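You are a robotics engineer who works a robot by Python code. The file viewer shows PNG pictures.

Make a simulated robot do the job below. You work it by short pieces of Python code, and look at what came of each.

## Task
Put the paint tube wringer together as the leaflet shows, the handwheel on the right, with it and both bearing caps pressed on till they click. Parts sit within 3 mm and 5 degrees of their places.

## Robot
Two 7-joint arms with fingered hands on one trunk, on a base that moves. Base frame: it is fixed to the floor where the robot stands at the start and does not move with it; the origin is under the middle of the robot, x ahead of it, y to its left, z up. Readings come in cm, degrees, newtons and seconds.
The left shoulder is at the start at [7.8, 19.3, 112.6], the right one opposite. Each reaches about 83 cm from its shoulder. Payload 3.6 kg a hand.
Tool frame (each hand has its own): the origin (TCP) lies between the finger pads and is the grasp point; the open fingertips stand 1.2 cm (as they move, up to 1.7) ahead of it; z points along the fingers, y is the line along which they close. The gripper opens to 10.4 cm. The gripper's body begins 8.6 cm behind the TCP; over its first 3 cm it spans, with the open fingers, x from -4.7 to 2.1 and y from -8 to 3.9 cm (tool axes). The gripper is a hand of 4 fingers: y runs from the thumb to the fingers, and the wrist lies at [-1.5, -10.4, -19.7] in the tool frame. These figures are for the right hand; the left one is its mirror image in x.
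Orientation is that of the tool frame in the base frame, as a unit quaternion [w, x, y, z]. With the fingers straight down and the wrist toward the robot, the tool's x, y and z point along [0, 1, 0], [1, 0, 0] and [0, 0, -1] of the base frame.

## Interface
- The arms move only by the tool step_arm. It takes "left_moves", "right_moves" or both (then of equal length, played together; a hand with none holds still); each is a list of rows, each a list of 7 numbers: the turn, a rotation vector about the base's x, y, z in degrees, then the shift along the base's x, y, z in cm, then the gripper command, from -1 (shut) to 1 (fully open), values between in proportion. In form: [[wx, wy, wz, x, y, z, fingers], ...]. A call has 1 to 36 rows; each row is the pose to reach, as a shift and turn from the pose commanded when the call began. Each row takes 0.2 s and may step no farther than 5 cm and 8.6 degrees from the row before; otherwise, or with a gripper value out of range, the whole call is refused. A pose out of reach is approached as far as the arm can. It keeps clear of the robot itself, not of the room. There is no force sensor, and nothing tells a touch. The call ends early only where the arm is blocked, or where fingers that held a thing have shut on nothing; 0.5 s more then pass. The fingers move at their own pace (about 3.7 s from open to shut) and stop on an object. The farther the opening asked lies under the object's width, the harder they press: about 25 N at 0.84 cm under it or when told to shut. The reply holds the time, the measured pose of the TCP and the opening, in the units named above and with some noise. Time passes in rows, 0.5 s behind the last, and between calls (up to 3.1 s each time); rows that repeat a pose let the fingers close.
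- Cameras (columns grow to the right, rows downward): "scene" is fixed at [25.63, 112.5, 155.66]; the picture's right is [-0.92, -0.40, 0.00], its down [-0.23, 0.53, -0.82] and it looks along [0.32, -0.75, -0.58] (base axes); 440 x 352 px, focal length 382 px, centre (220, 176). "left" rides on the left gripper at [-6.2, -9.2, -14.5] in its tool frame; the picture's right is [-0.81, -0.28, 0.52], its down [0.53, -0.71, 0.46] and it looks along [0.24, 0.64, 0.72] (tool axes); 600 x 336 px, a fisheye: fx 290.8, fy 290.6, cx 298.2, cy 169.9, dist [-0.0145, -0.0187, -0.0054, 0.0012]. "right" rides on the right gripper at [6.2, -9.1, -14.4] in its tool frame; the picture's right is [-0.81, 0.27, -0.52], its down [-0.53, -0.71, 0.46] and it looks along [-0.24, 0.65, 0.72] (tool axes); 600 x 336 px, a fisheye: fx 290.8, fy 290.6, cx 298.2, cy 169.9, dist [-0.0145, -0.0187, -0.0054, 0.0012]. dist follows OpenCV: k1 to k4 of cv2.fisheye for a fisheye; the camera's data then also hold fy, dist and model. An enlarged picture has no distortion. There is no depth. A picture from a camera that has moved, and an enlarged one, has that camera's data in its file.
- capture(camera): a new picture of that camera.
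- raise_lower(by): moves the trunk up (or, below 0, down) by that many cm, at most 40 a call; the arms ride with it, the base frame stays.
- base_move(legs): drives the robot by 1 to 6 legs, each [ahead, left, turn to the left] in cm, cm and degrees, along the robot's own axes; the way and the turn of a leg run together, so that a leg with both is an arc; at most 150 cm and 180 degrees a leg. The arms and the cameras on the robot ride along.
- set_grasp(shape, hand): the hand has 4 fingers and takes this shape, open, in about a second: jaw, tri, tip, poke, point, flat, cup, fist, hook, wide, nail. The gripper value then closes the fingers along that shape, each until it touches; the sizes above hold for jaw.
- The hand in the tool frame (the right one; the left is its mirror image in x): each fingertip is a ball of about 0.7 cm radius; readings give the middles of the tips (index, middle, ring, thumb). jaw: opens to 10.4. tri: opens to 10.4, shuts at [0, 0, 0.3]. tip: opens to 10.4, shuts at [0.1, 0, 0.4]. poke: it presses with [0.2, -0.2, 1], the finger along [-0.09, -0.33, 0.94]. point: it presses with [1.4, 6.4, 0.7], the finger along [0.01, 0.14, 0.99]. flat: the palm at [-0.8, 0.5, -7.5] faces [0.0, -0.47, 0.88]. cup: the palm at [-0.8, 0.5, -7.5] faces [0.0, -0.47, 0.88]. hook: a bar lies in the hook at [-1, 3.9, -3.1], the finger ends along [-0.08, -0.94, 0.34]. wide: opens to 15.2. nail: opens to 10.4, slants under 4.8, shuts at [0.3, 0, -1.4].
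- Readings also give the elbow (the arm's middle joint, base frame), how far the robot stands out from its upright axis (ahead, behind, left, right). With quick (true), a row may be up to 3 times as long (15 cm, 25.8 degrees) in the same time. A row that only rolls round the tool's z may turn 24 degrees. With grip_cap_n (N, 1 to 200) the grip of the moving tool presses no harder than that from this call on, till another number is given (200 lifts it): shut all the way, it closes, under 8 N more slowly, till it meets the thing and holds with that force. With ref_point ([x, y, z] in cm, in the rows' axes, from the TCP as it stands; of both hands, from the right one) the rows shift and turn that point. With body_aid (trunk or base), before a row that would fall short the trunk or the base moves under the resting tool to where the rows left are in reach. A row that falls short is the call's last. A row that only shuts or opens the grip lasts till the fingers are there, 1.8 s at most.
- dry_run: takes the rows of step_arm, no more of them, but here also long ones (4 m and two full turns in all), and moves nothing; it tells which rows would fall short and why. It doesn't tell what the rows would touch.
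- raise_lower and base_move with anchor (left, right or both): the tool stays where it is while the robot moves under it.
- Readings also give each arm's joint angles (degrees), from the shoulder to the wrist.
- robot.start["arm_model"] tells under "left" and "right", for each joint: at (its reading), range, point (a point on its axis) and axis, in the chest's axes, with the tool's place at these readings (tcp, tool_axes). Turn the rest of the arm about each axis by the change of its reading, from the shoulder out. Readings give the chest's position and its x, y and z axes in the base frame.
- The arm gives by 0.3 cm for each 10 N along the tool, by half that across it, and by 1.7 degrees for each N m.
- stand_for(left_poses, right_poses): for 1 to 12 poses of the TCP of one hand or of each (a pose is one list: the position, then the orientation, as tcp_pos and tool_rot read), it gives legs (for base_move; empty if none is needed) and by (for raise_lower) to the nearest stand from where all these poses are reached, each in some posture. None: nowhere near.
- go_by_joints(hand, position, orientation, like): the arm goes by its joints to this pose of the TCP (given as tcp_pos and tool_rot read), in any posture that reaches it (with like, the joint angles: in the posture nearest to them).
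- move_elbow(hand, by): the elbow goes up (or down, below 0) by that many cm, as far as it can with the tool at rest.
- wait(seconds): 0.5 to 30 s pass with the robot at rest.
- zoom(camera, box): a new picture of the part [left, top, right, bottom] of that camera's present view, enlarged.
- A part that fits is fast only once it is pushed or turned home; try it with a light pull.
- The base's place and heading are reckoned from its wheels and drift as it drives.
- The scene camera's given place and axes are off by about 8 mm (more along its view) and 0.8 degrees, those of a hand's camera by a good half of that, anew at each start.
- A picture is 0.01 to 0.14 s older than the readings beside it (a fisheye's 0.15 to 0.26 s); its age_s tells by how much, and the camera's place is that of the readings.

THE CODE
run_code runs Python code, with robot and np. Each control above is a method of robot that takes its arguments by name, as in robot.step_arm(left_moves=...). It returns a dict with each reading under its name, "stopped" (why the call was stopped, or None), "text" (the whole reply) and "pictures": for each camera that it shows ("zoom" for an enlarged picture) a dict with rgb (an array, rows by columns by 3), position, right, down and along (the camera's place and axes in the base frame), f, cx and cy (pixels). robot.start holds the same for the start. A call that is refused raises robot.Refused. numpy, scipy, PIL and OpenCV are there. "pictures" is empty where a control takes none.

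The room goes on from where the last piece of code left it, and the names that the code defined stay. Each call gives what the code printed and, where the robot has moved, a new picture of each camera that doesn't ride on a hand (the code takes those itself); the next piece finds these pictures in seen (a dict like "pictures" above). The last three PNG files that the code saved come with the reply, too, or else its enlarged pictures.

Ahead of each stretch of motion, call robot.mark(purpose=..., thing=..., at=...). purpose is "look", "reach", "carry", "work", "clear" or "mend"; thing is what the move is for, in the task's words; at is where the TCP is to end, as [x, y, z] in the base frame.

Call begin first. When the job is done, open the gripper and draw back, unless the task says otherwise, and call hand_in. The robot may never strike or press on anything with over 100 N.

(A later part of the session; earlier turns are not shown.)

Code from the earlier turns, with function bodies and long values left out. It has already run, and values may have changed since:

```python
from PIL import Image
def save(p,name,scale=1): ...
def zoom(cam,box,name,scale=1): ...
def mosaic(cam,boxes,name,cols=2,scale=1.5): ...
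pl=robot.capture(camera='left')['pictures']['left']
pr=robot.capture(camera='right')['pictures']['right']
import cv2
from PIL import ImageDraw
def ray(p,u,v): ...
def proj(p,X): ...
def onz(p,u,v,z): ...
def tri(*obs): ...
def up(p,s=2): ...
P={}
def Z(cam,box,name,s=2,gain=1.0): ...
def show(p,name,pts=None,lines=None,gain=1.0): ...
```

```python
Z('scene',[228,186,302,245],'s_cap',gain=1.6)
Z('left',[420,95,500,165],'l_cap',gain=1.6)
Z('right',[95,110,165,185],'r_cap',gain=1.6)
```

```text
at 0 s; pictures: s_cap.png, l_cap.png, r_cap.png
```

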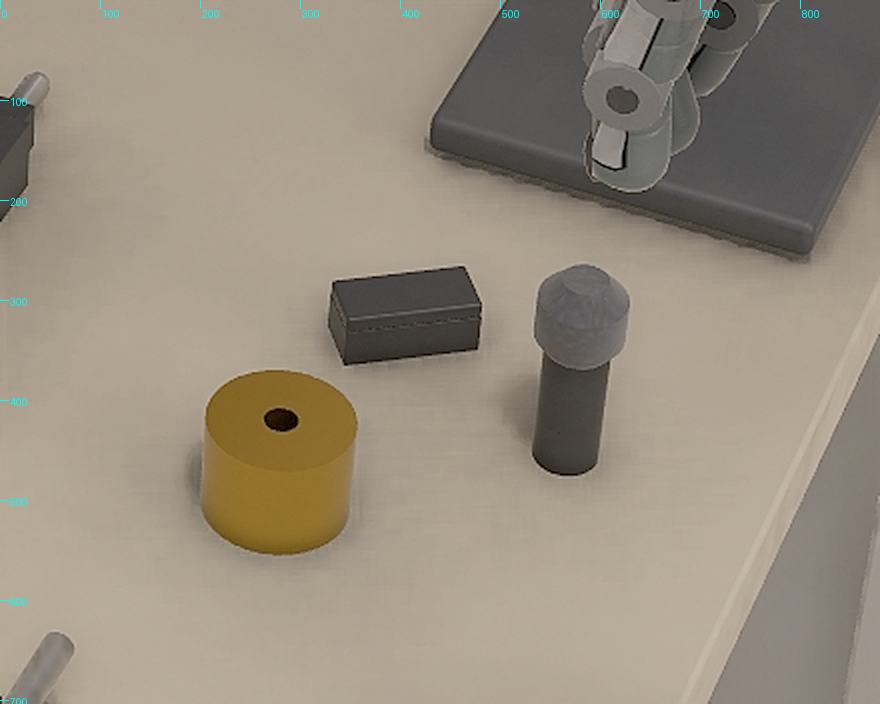

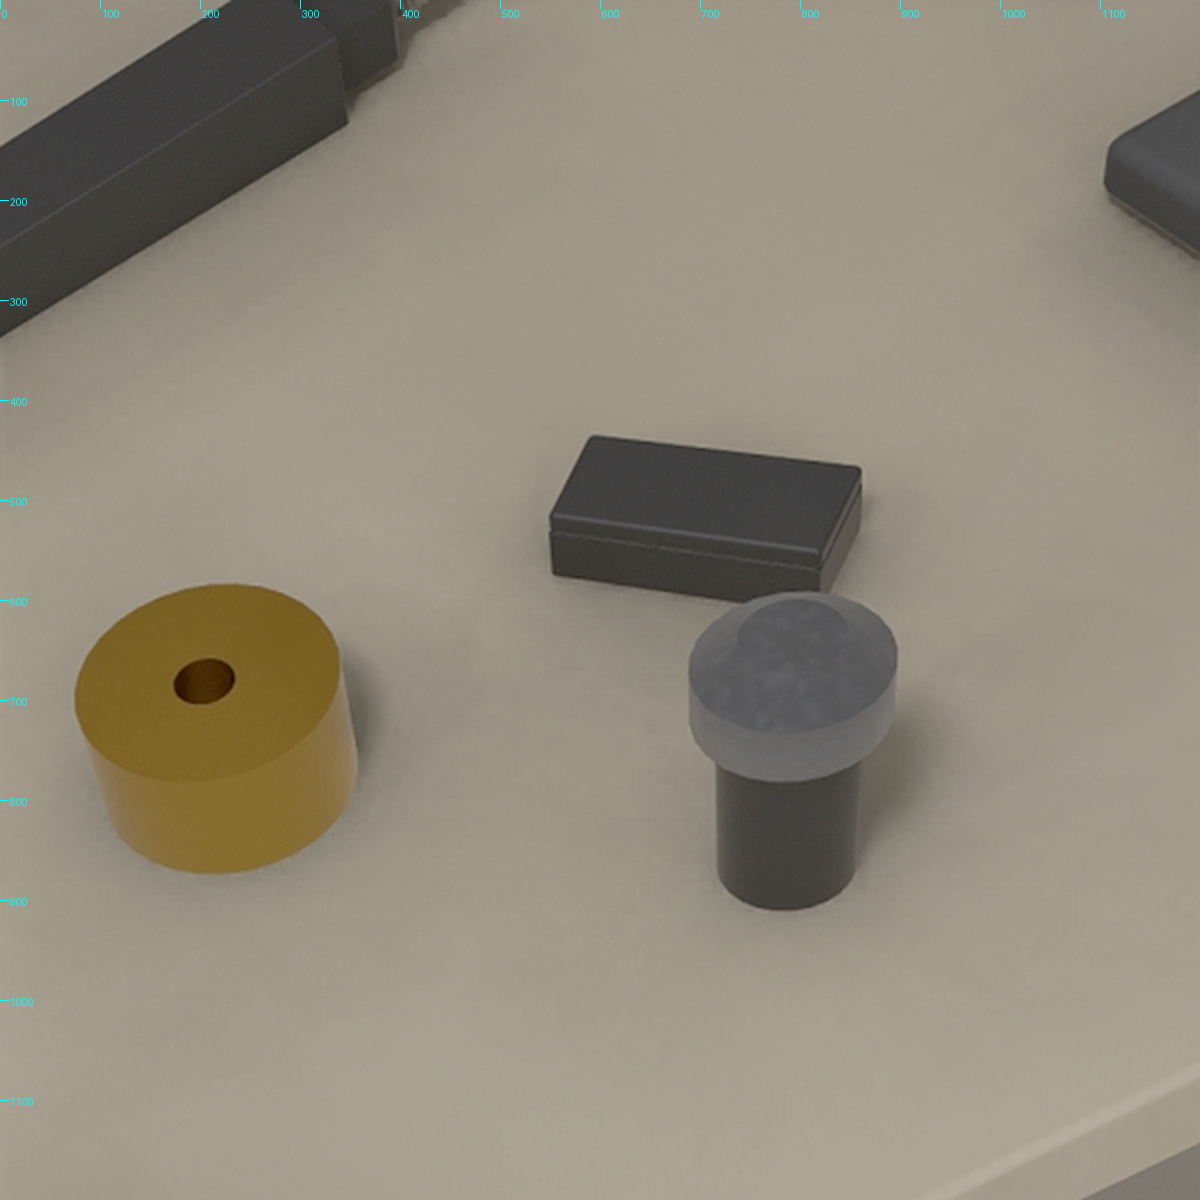

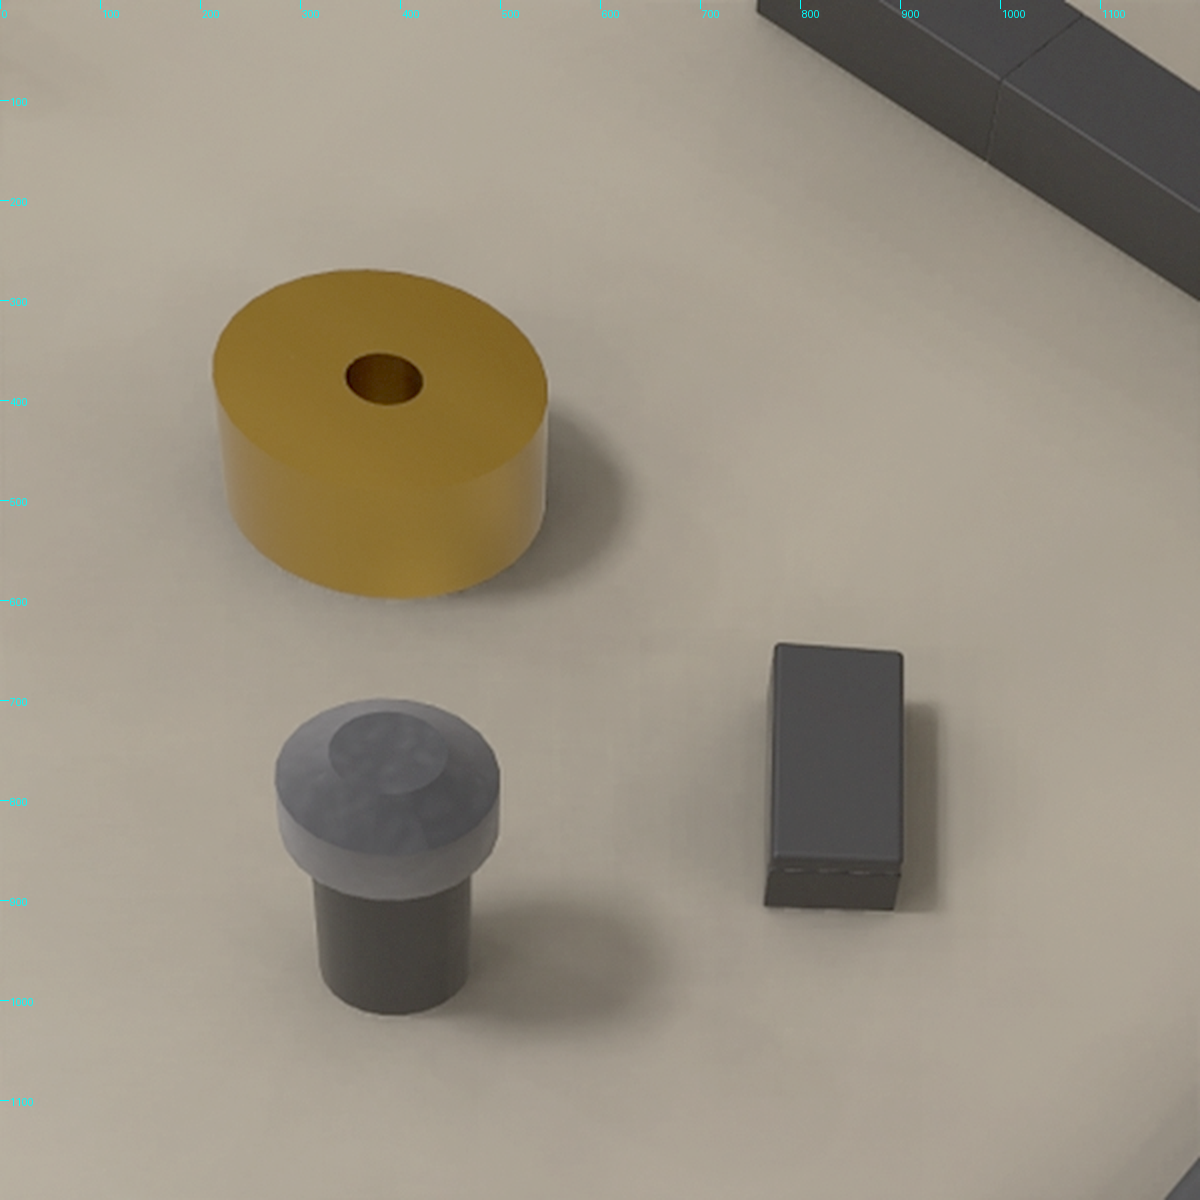

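```python
Z('right',[8,38,48,86],'r_frame2',gain=1.5)
Z('scene',[240,115,314,175],'s_cap2',gain=1.8)
Z('left',[520,0,580,50],'l_cap2',gain=1.8)
def T(*a):
    X,e=tri(*[(P[n],u,v) for n,u,v in a]); return X,e
obs={
'brass_hole':[('s_cap',281,419),('l_cap',204,681),('r_cap',384,379)],
'cone':[('s_frame',87,124),('l_frame',466,44),('r_rol',460,211)],
'reddot':[('s_frame',130,65),('r_rol',538,264)],
'scr_corner':[('s_frame',199,152),('l_frame',524,163),('r_rol',355,252)],
'screwR':[('l_frame',818,499),('r_rol',93,449)],
'wheel':[('s_rol',725,462),('l_rol',673,961),('r_rol',321,735)],
'capA1':[('s_cap',332,283),('l_cap',593,436),('r_cap',777,644)],
'capA2':[('s_cap',464,267),('l_cap',861,467),('r_cap',902,860)],
'tray1':[('s_rol',431,572),('l_rol',364,846),('r_rol',447,600)],
'tray2':[('s_rol',613,272),('l_rol',956,515),('r_rol',873,854)],
'tray3':[('l_rol',702,108),('r_rol',1166,697)],
'tray4':[('s_rol',75,434),('l_rol',184,428)],
'brassEndL':[('s_rol',375,468),('l_rol',314,683),('r_rol',534,535)],
'brassEndR':[('s_rol',568,167),('l_rol',951,321),('r_rol',980,810)],
'greyEndL':[('s_rol',157,387),('l_rol',205,425),('r_rol',760,456)],
'greyEndR':[('s_rol',325,151),('l_rol',672,150),('r_rol',1082,665)],
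}
for k,v in obs.items(): print(k,*T(*v))
```

```text
brass_hole [51.49 30.21 79.01] [0.92, 0.62, 0.3]
cone [62.84 61.94 77.64] [0.69, 0.79, 0.5]
reddot [62.64 59.51 77.12] [0.37, 0.37]
scr_corner [59.72 61.57 77.59] [0.66, 0.75, 0.49]
screwR [51.8  59.42 76.07] [0.26, 0.26]
wheel [46.25 48.09 79.11] [0.67, 0.44, 0.29]
capA1 [51.76 23.86 78.55] [0.79, 1.05, 0.32]
capA2 [49.52 20.9  77.61] [1.01, 0.67, 0.4]
tray1 [52.25 52.13 76.72] [0.68, 0.56, 0.32]
tray2 [51.89 40.98 76.67] [0.78, 0.51, 0.31]
tray3 [62.45 40.64 76.7 ] [0.3, 0.3]
tray4 [61.67 52.08 77.57] [0.62, 0.62]
brassEndL [54.16 51.23 78.72] [0.75, 0.68, 0.33]
brassEndR [53.84 39.42 78.44] [0.86, 0.62, 0.27]
greyEndL [60.18 50.98 78.81] [0.8, 0.78, 0.36]
greyEndR [59.91 41.52 78.58] [0.85, 0.69, 0.27]
at 0 s; pictures: r_frame2.png, s_cap2.png, l_cap2.png
```

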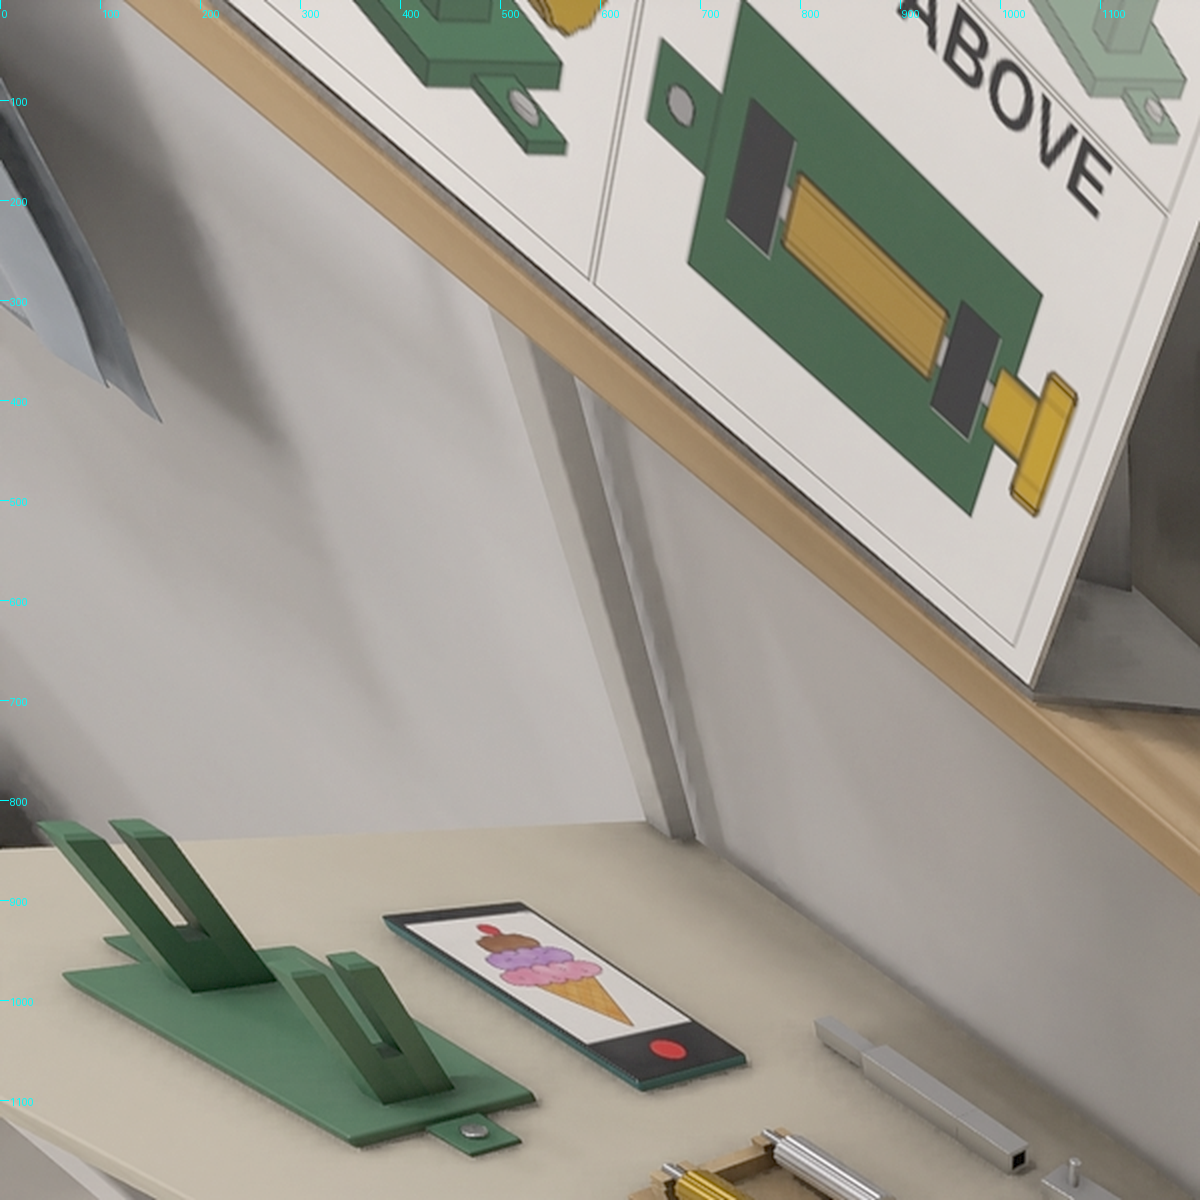

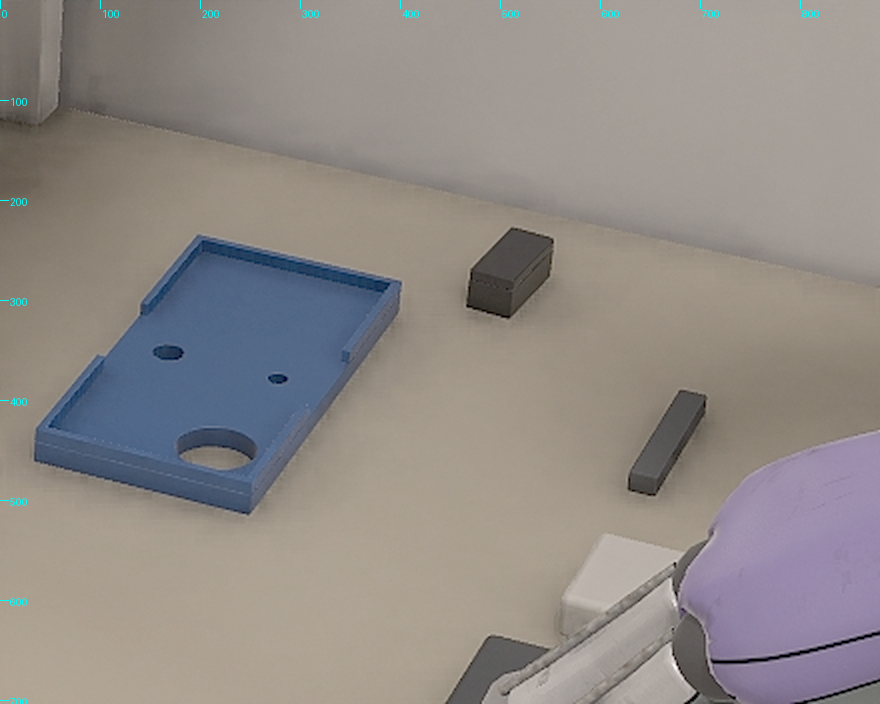

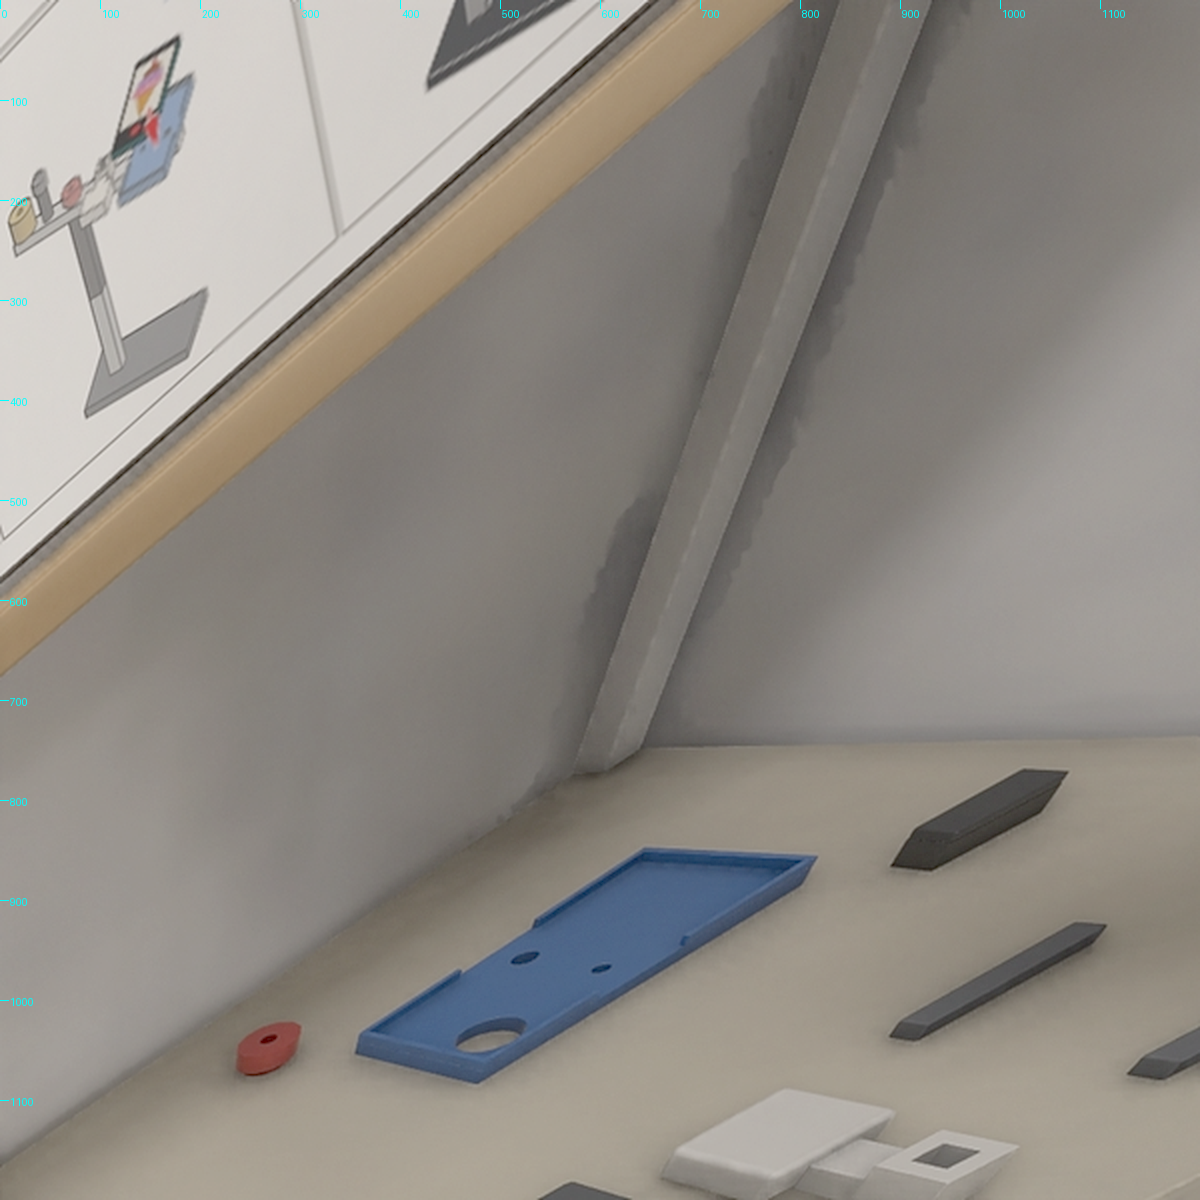

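```python
for i in range(4):
    r=robot.capture(camera='left'); p=r['pictures']['left']
    print(r.keys() if i==0 else '', np.round(p['position'],3).tolist(),np.round(p['along'],4).tolist(), r.get('left_tcp_pos'))
print(r['text'])
Z('scene',[100,90,215,190],'s_leaf',gain=1.2)
Z('left',[90,0,200,90],'l_leaf',gain=1.2)
Z('scene',[140,80,214,150],'s_leaf2',gain=1.2)
import time
```

```text
dict_keys(['stopped', 'text', 'taken', 'pictures']) [23.82, 41.88, 122.54] [0.6459, 0.243, -0.7237] None
 [23.82, 41.88, 122.54] [0.6459, 0.243, -0.7237] None
 [23.82, 41.88, 122.54] [0.6459, 0.243, -0.7237] None
 [23.82, 41.88, 122.54] [0.6459, 0.243, -0.7237] None
taken
at 0 s; pictures: s_leaf.png, l_leaf.png, s_leaf2.png
```

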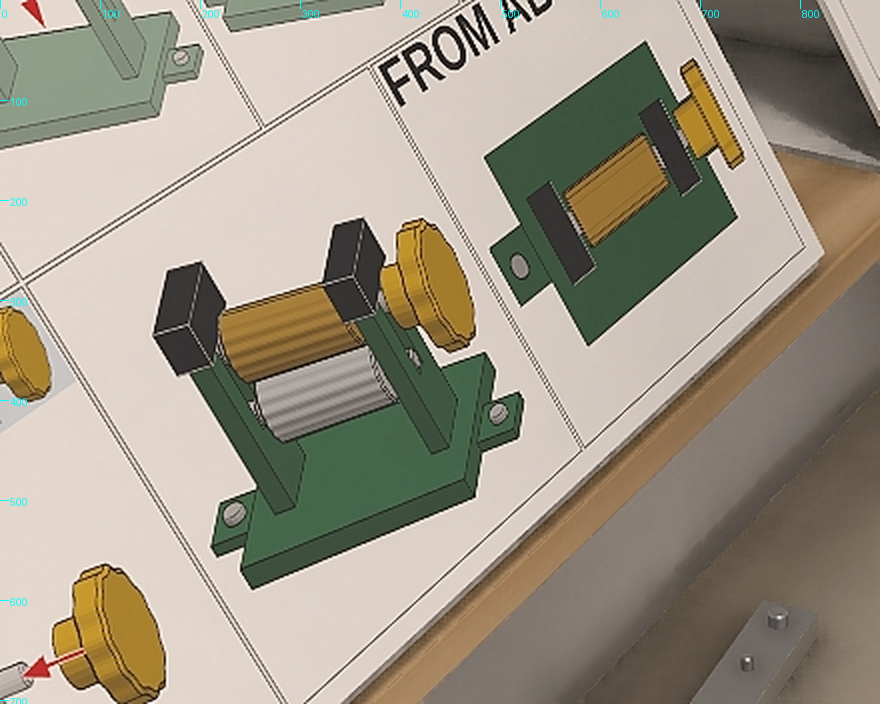

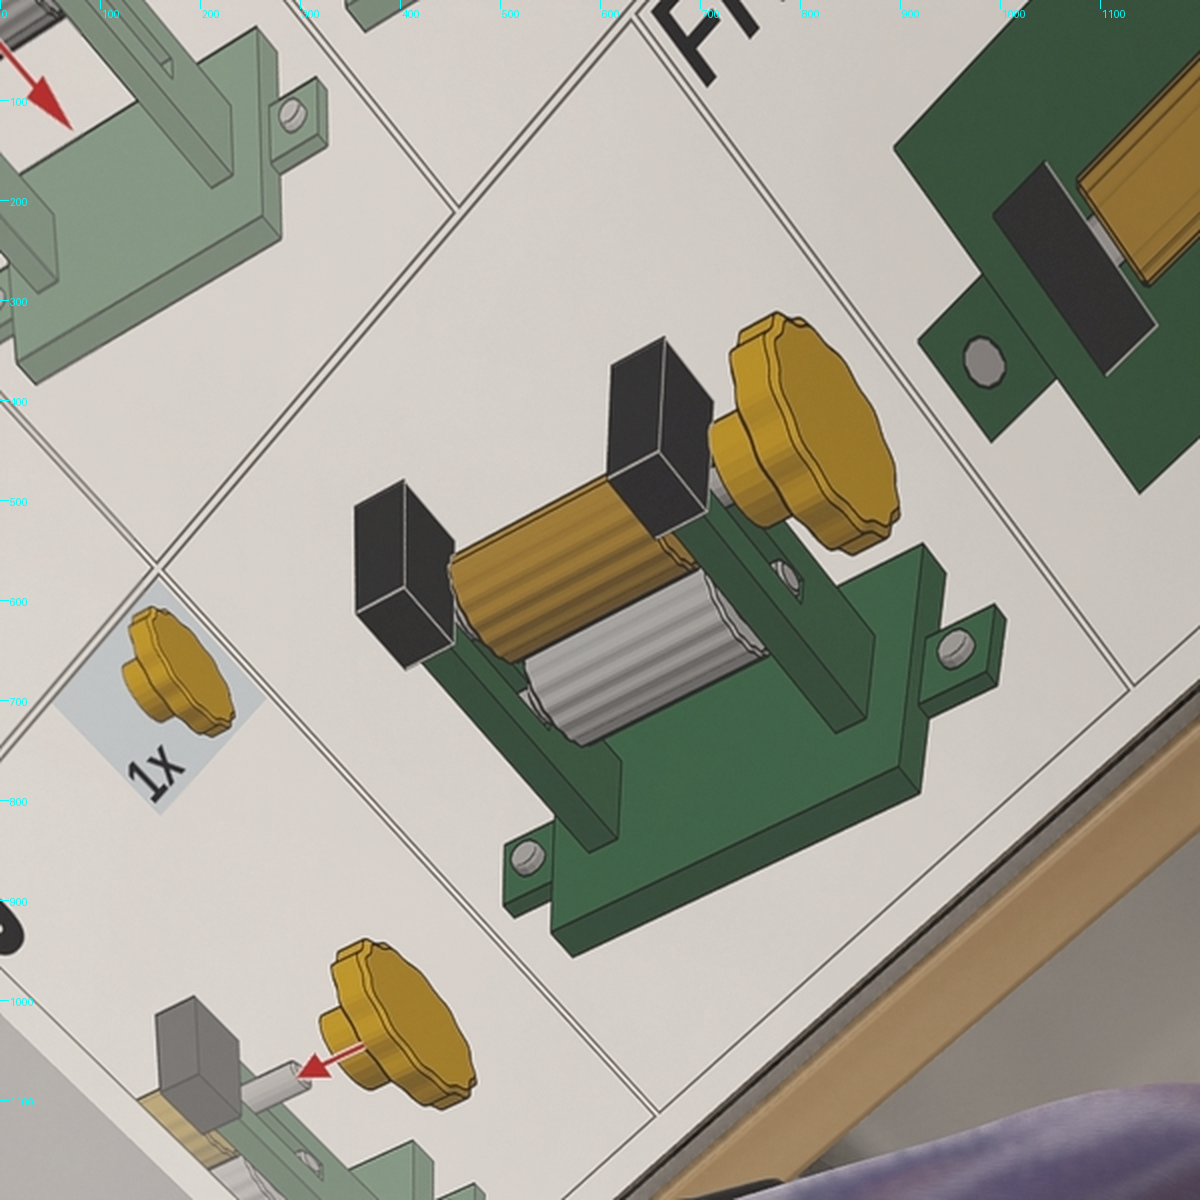

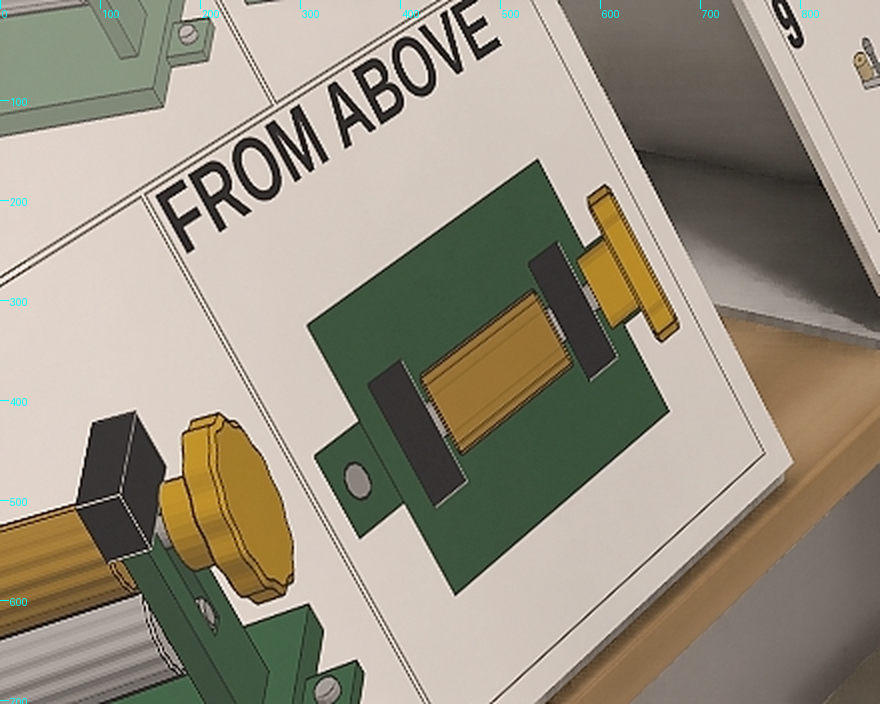

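```python
def crop(name,box,new,s=3,gain=1.3,pts=None,lines=None):
    p=P[name]; l,t,r,b=[int(x) for x in box]
    q=dict(p); q['rgb']=p['rgb'][t:b,l:r]; q['cx']=p['cx']-l; q['cy']=p['cy']-t
    q=up(q,s); P[new]=q; show(q,new,pts=pts,lines=lines,gain=gain); return q
Z('scene',[192,280,232,312],'s_upR',gain=1.6)
Z('scene',[172,310,212,342],'s_upL',gain=1.6)
crop('r_frame2',[0,780,580,1180],'r_frame3',s=2,gain=1.6);
```

```text
at 0 s; pictures: s_upR.png, s_upL.png, r_frame3.png
```

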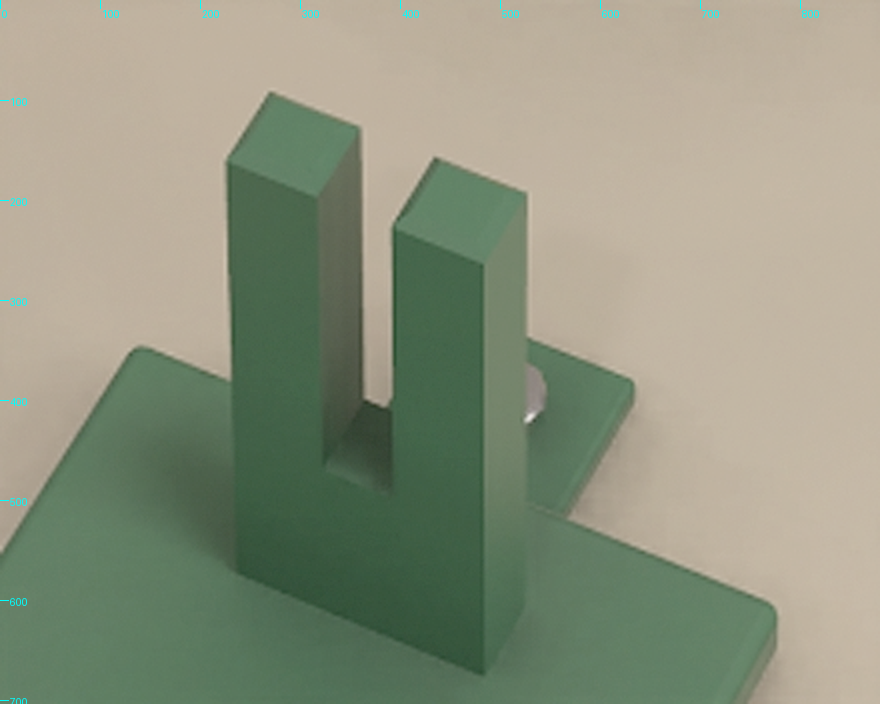

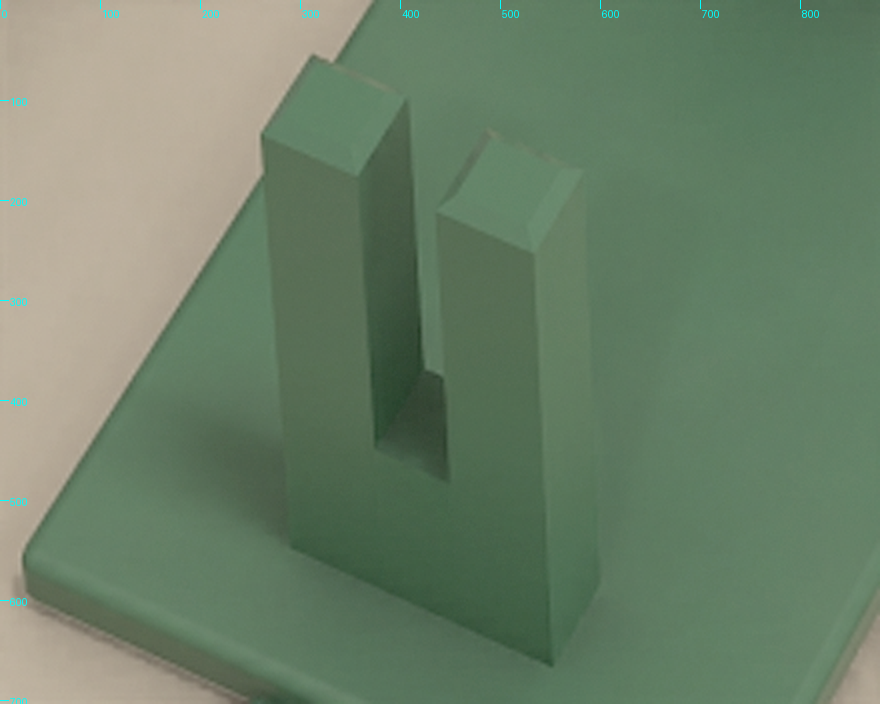

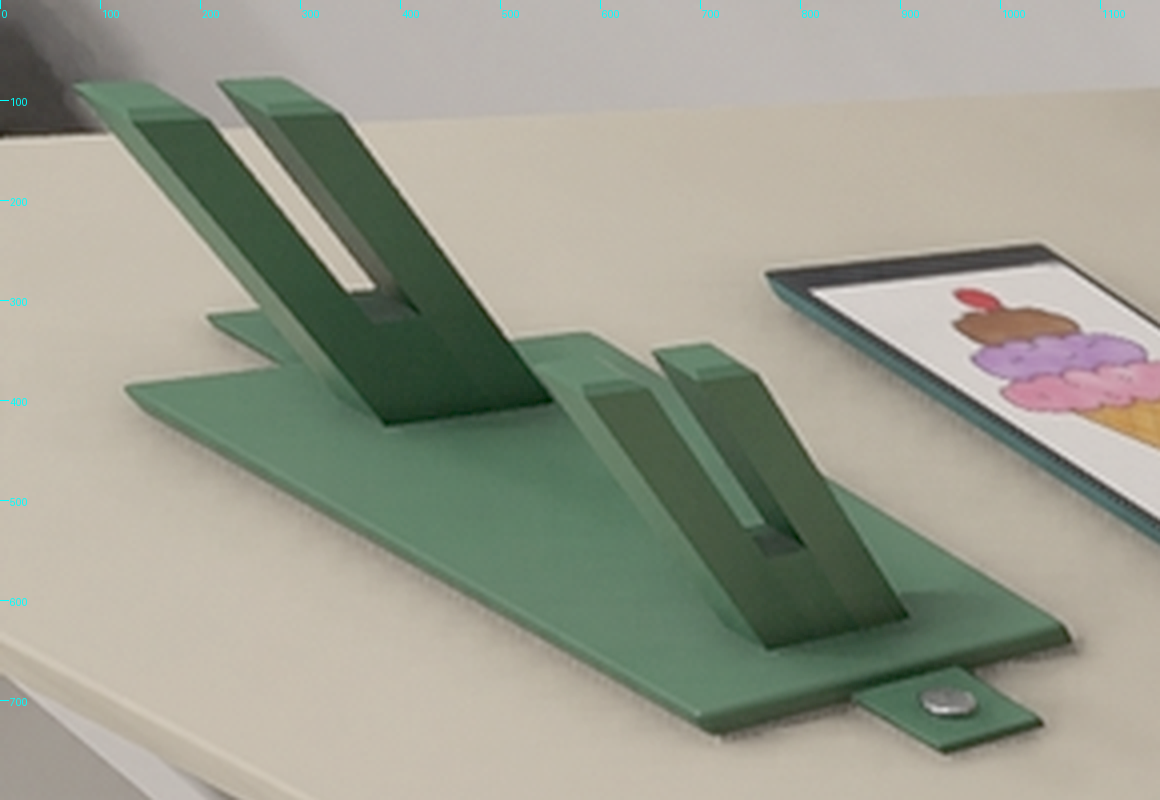

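```python
Z('right',[245,140,345,320],'r_far',gain=1.5)
Z('left',[490,45,590,135],'l_far',gain=1.5)
Z('right',[140,165,290,290],'r_plate',gain=1.5);
```

```text
at 0 s; pictures: r_far.png, l_far.png, r_plate.png
```

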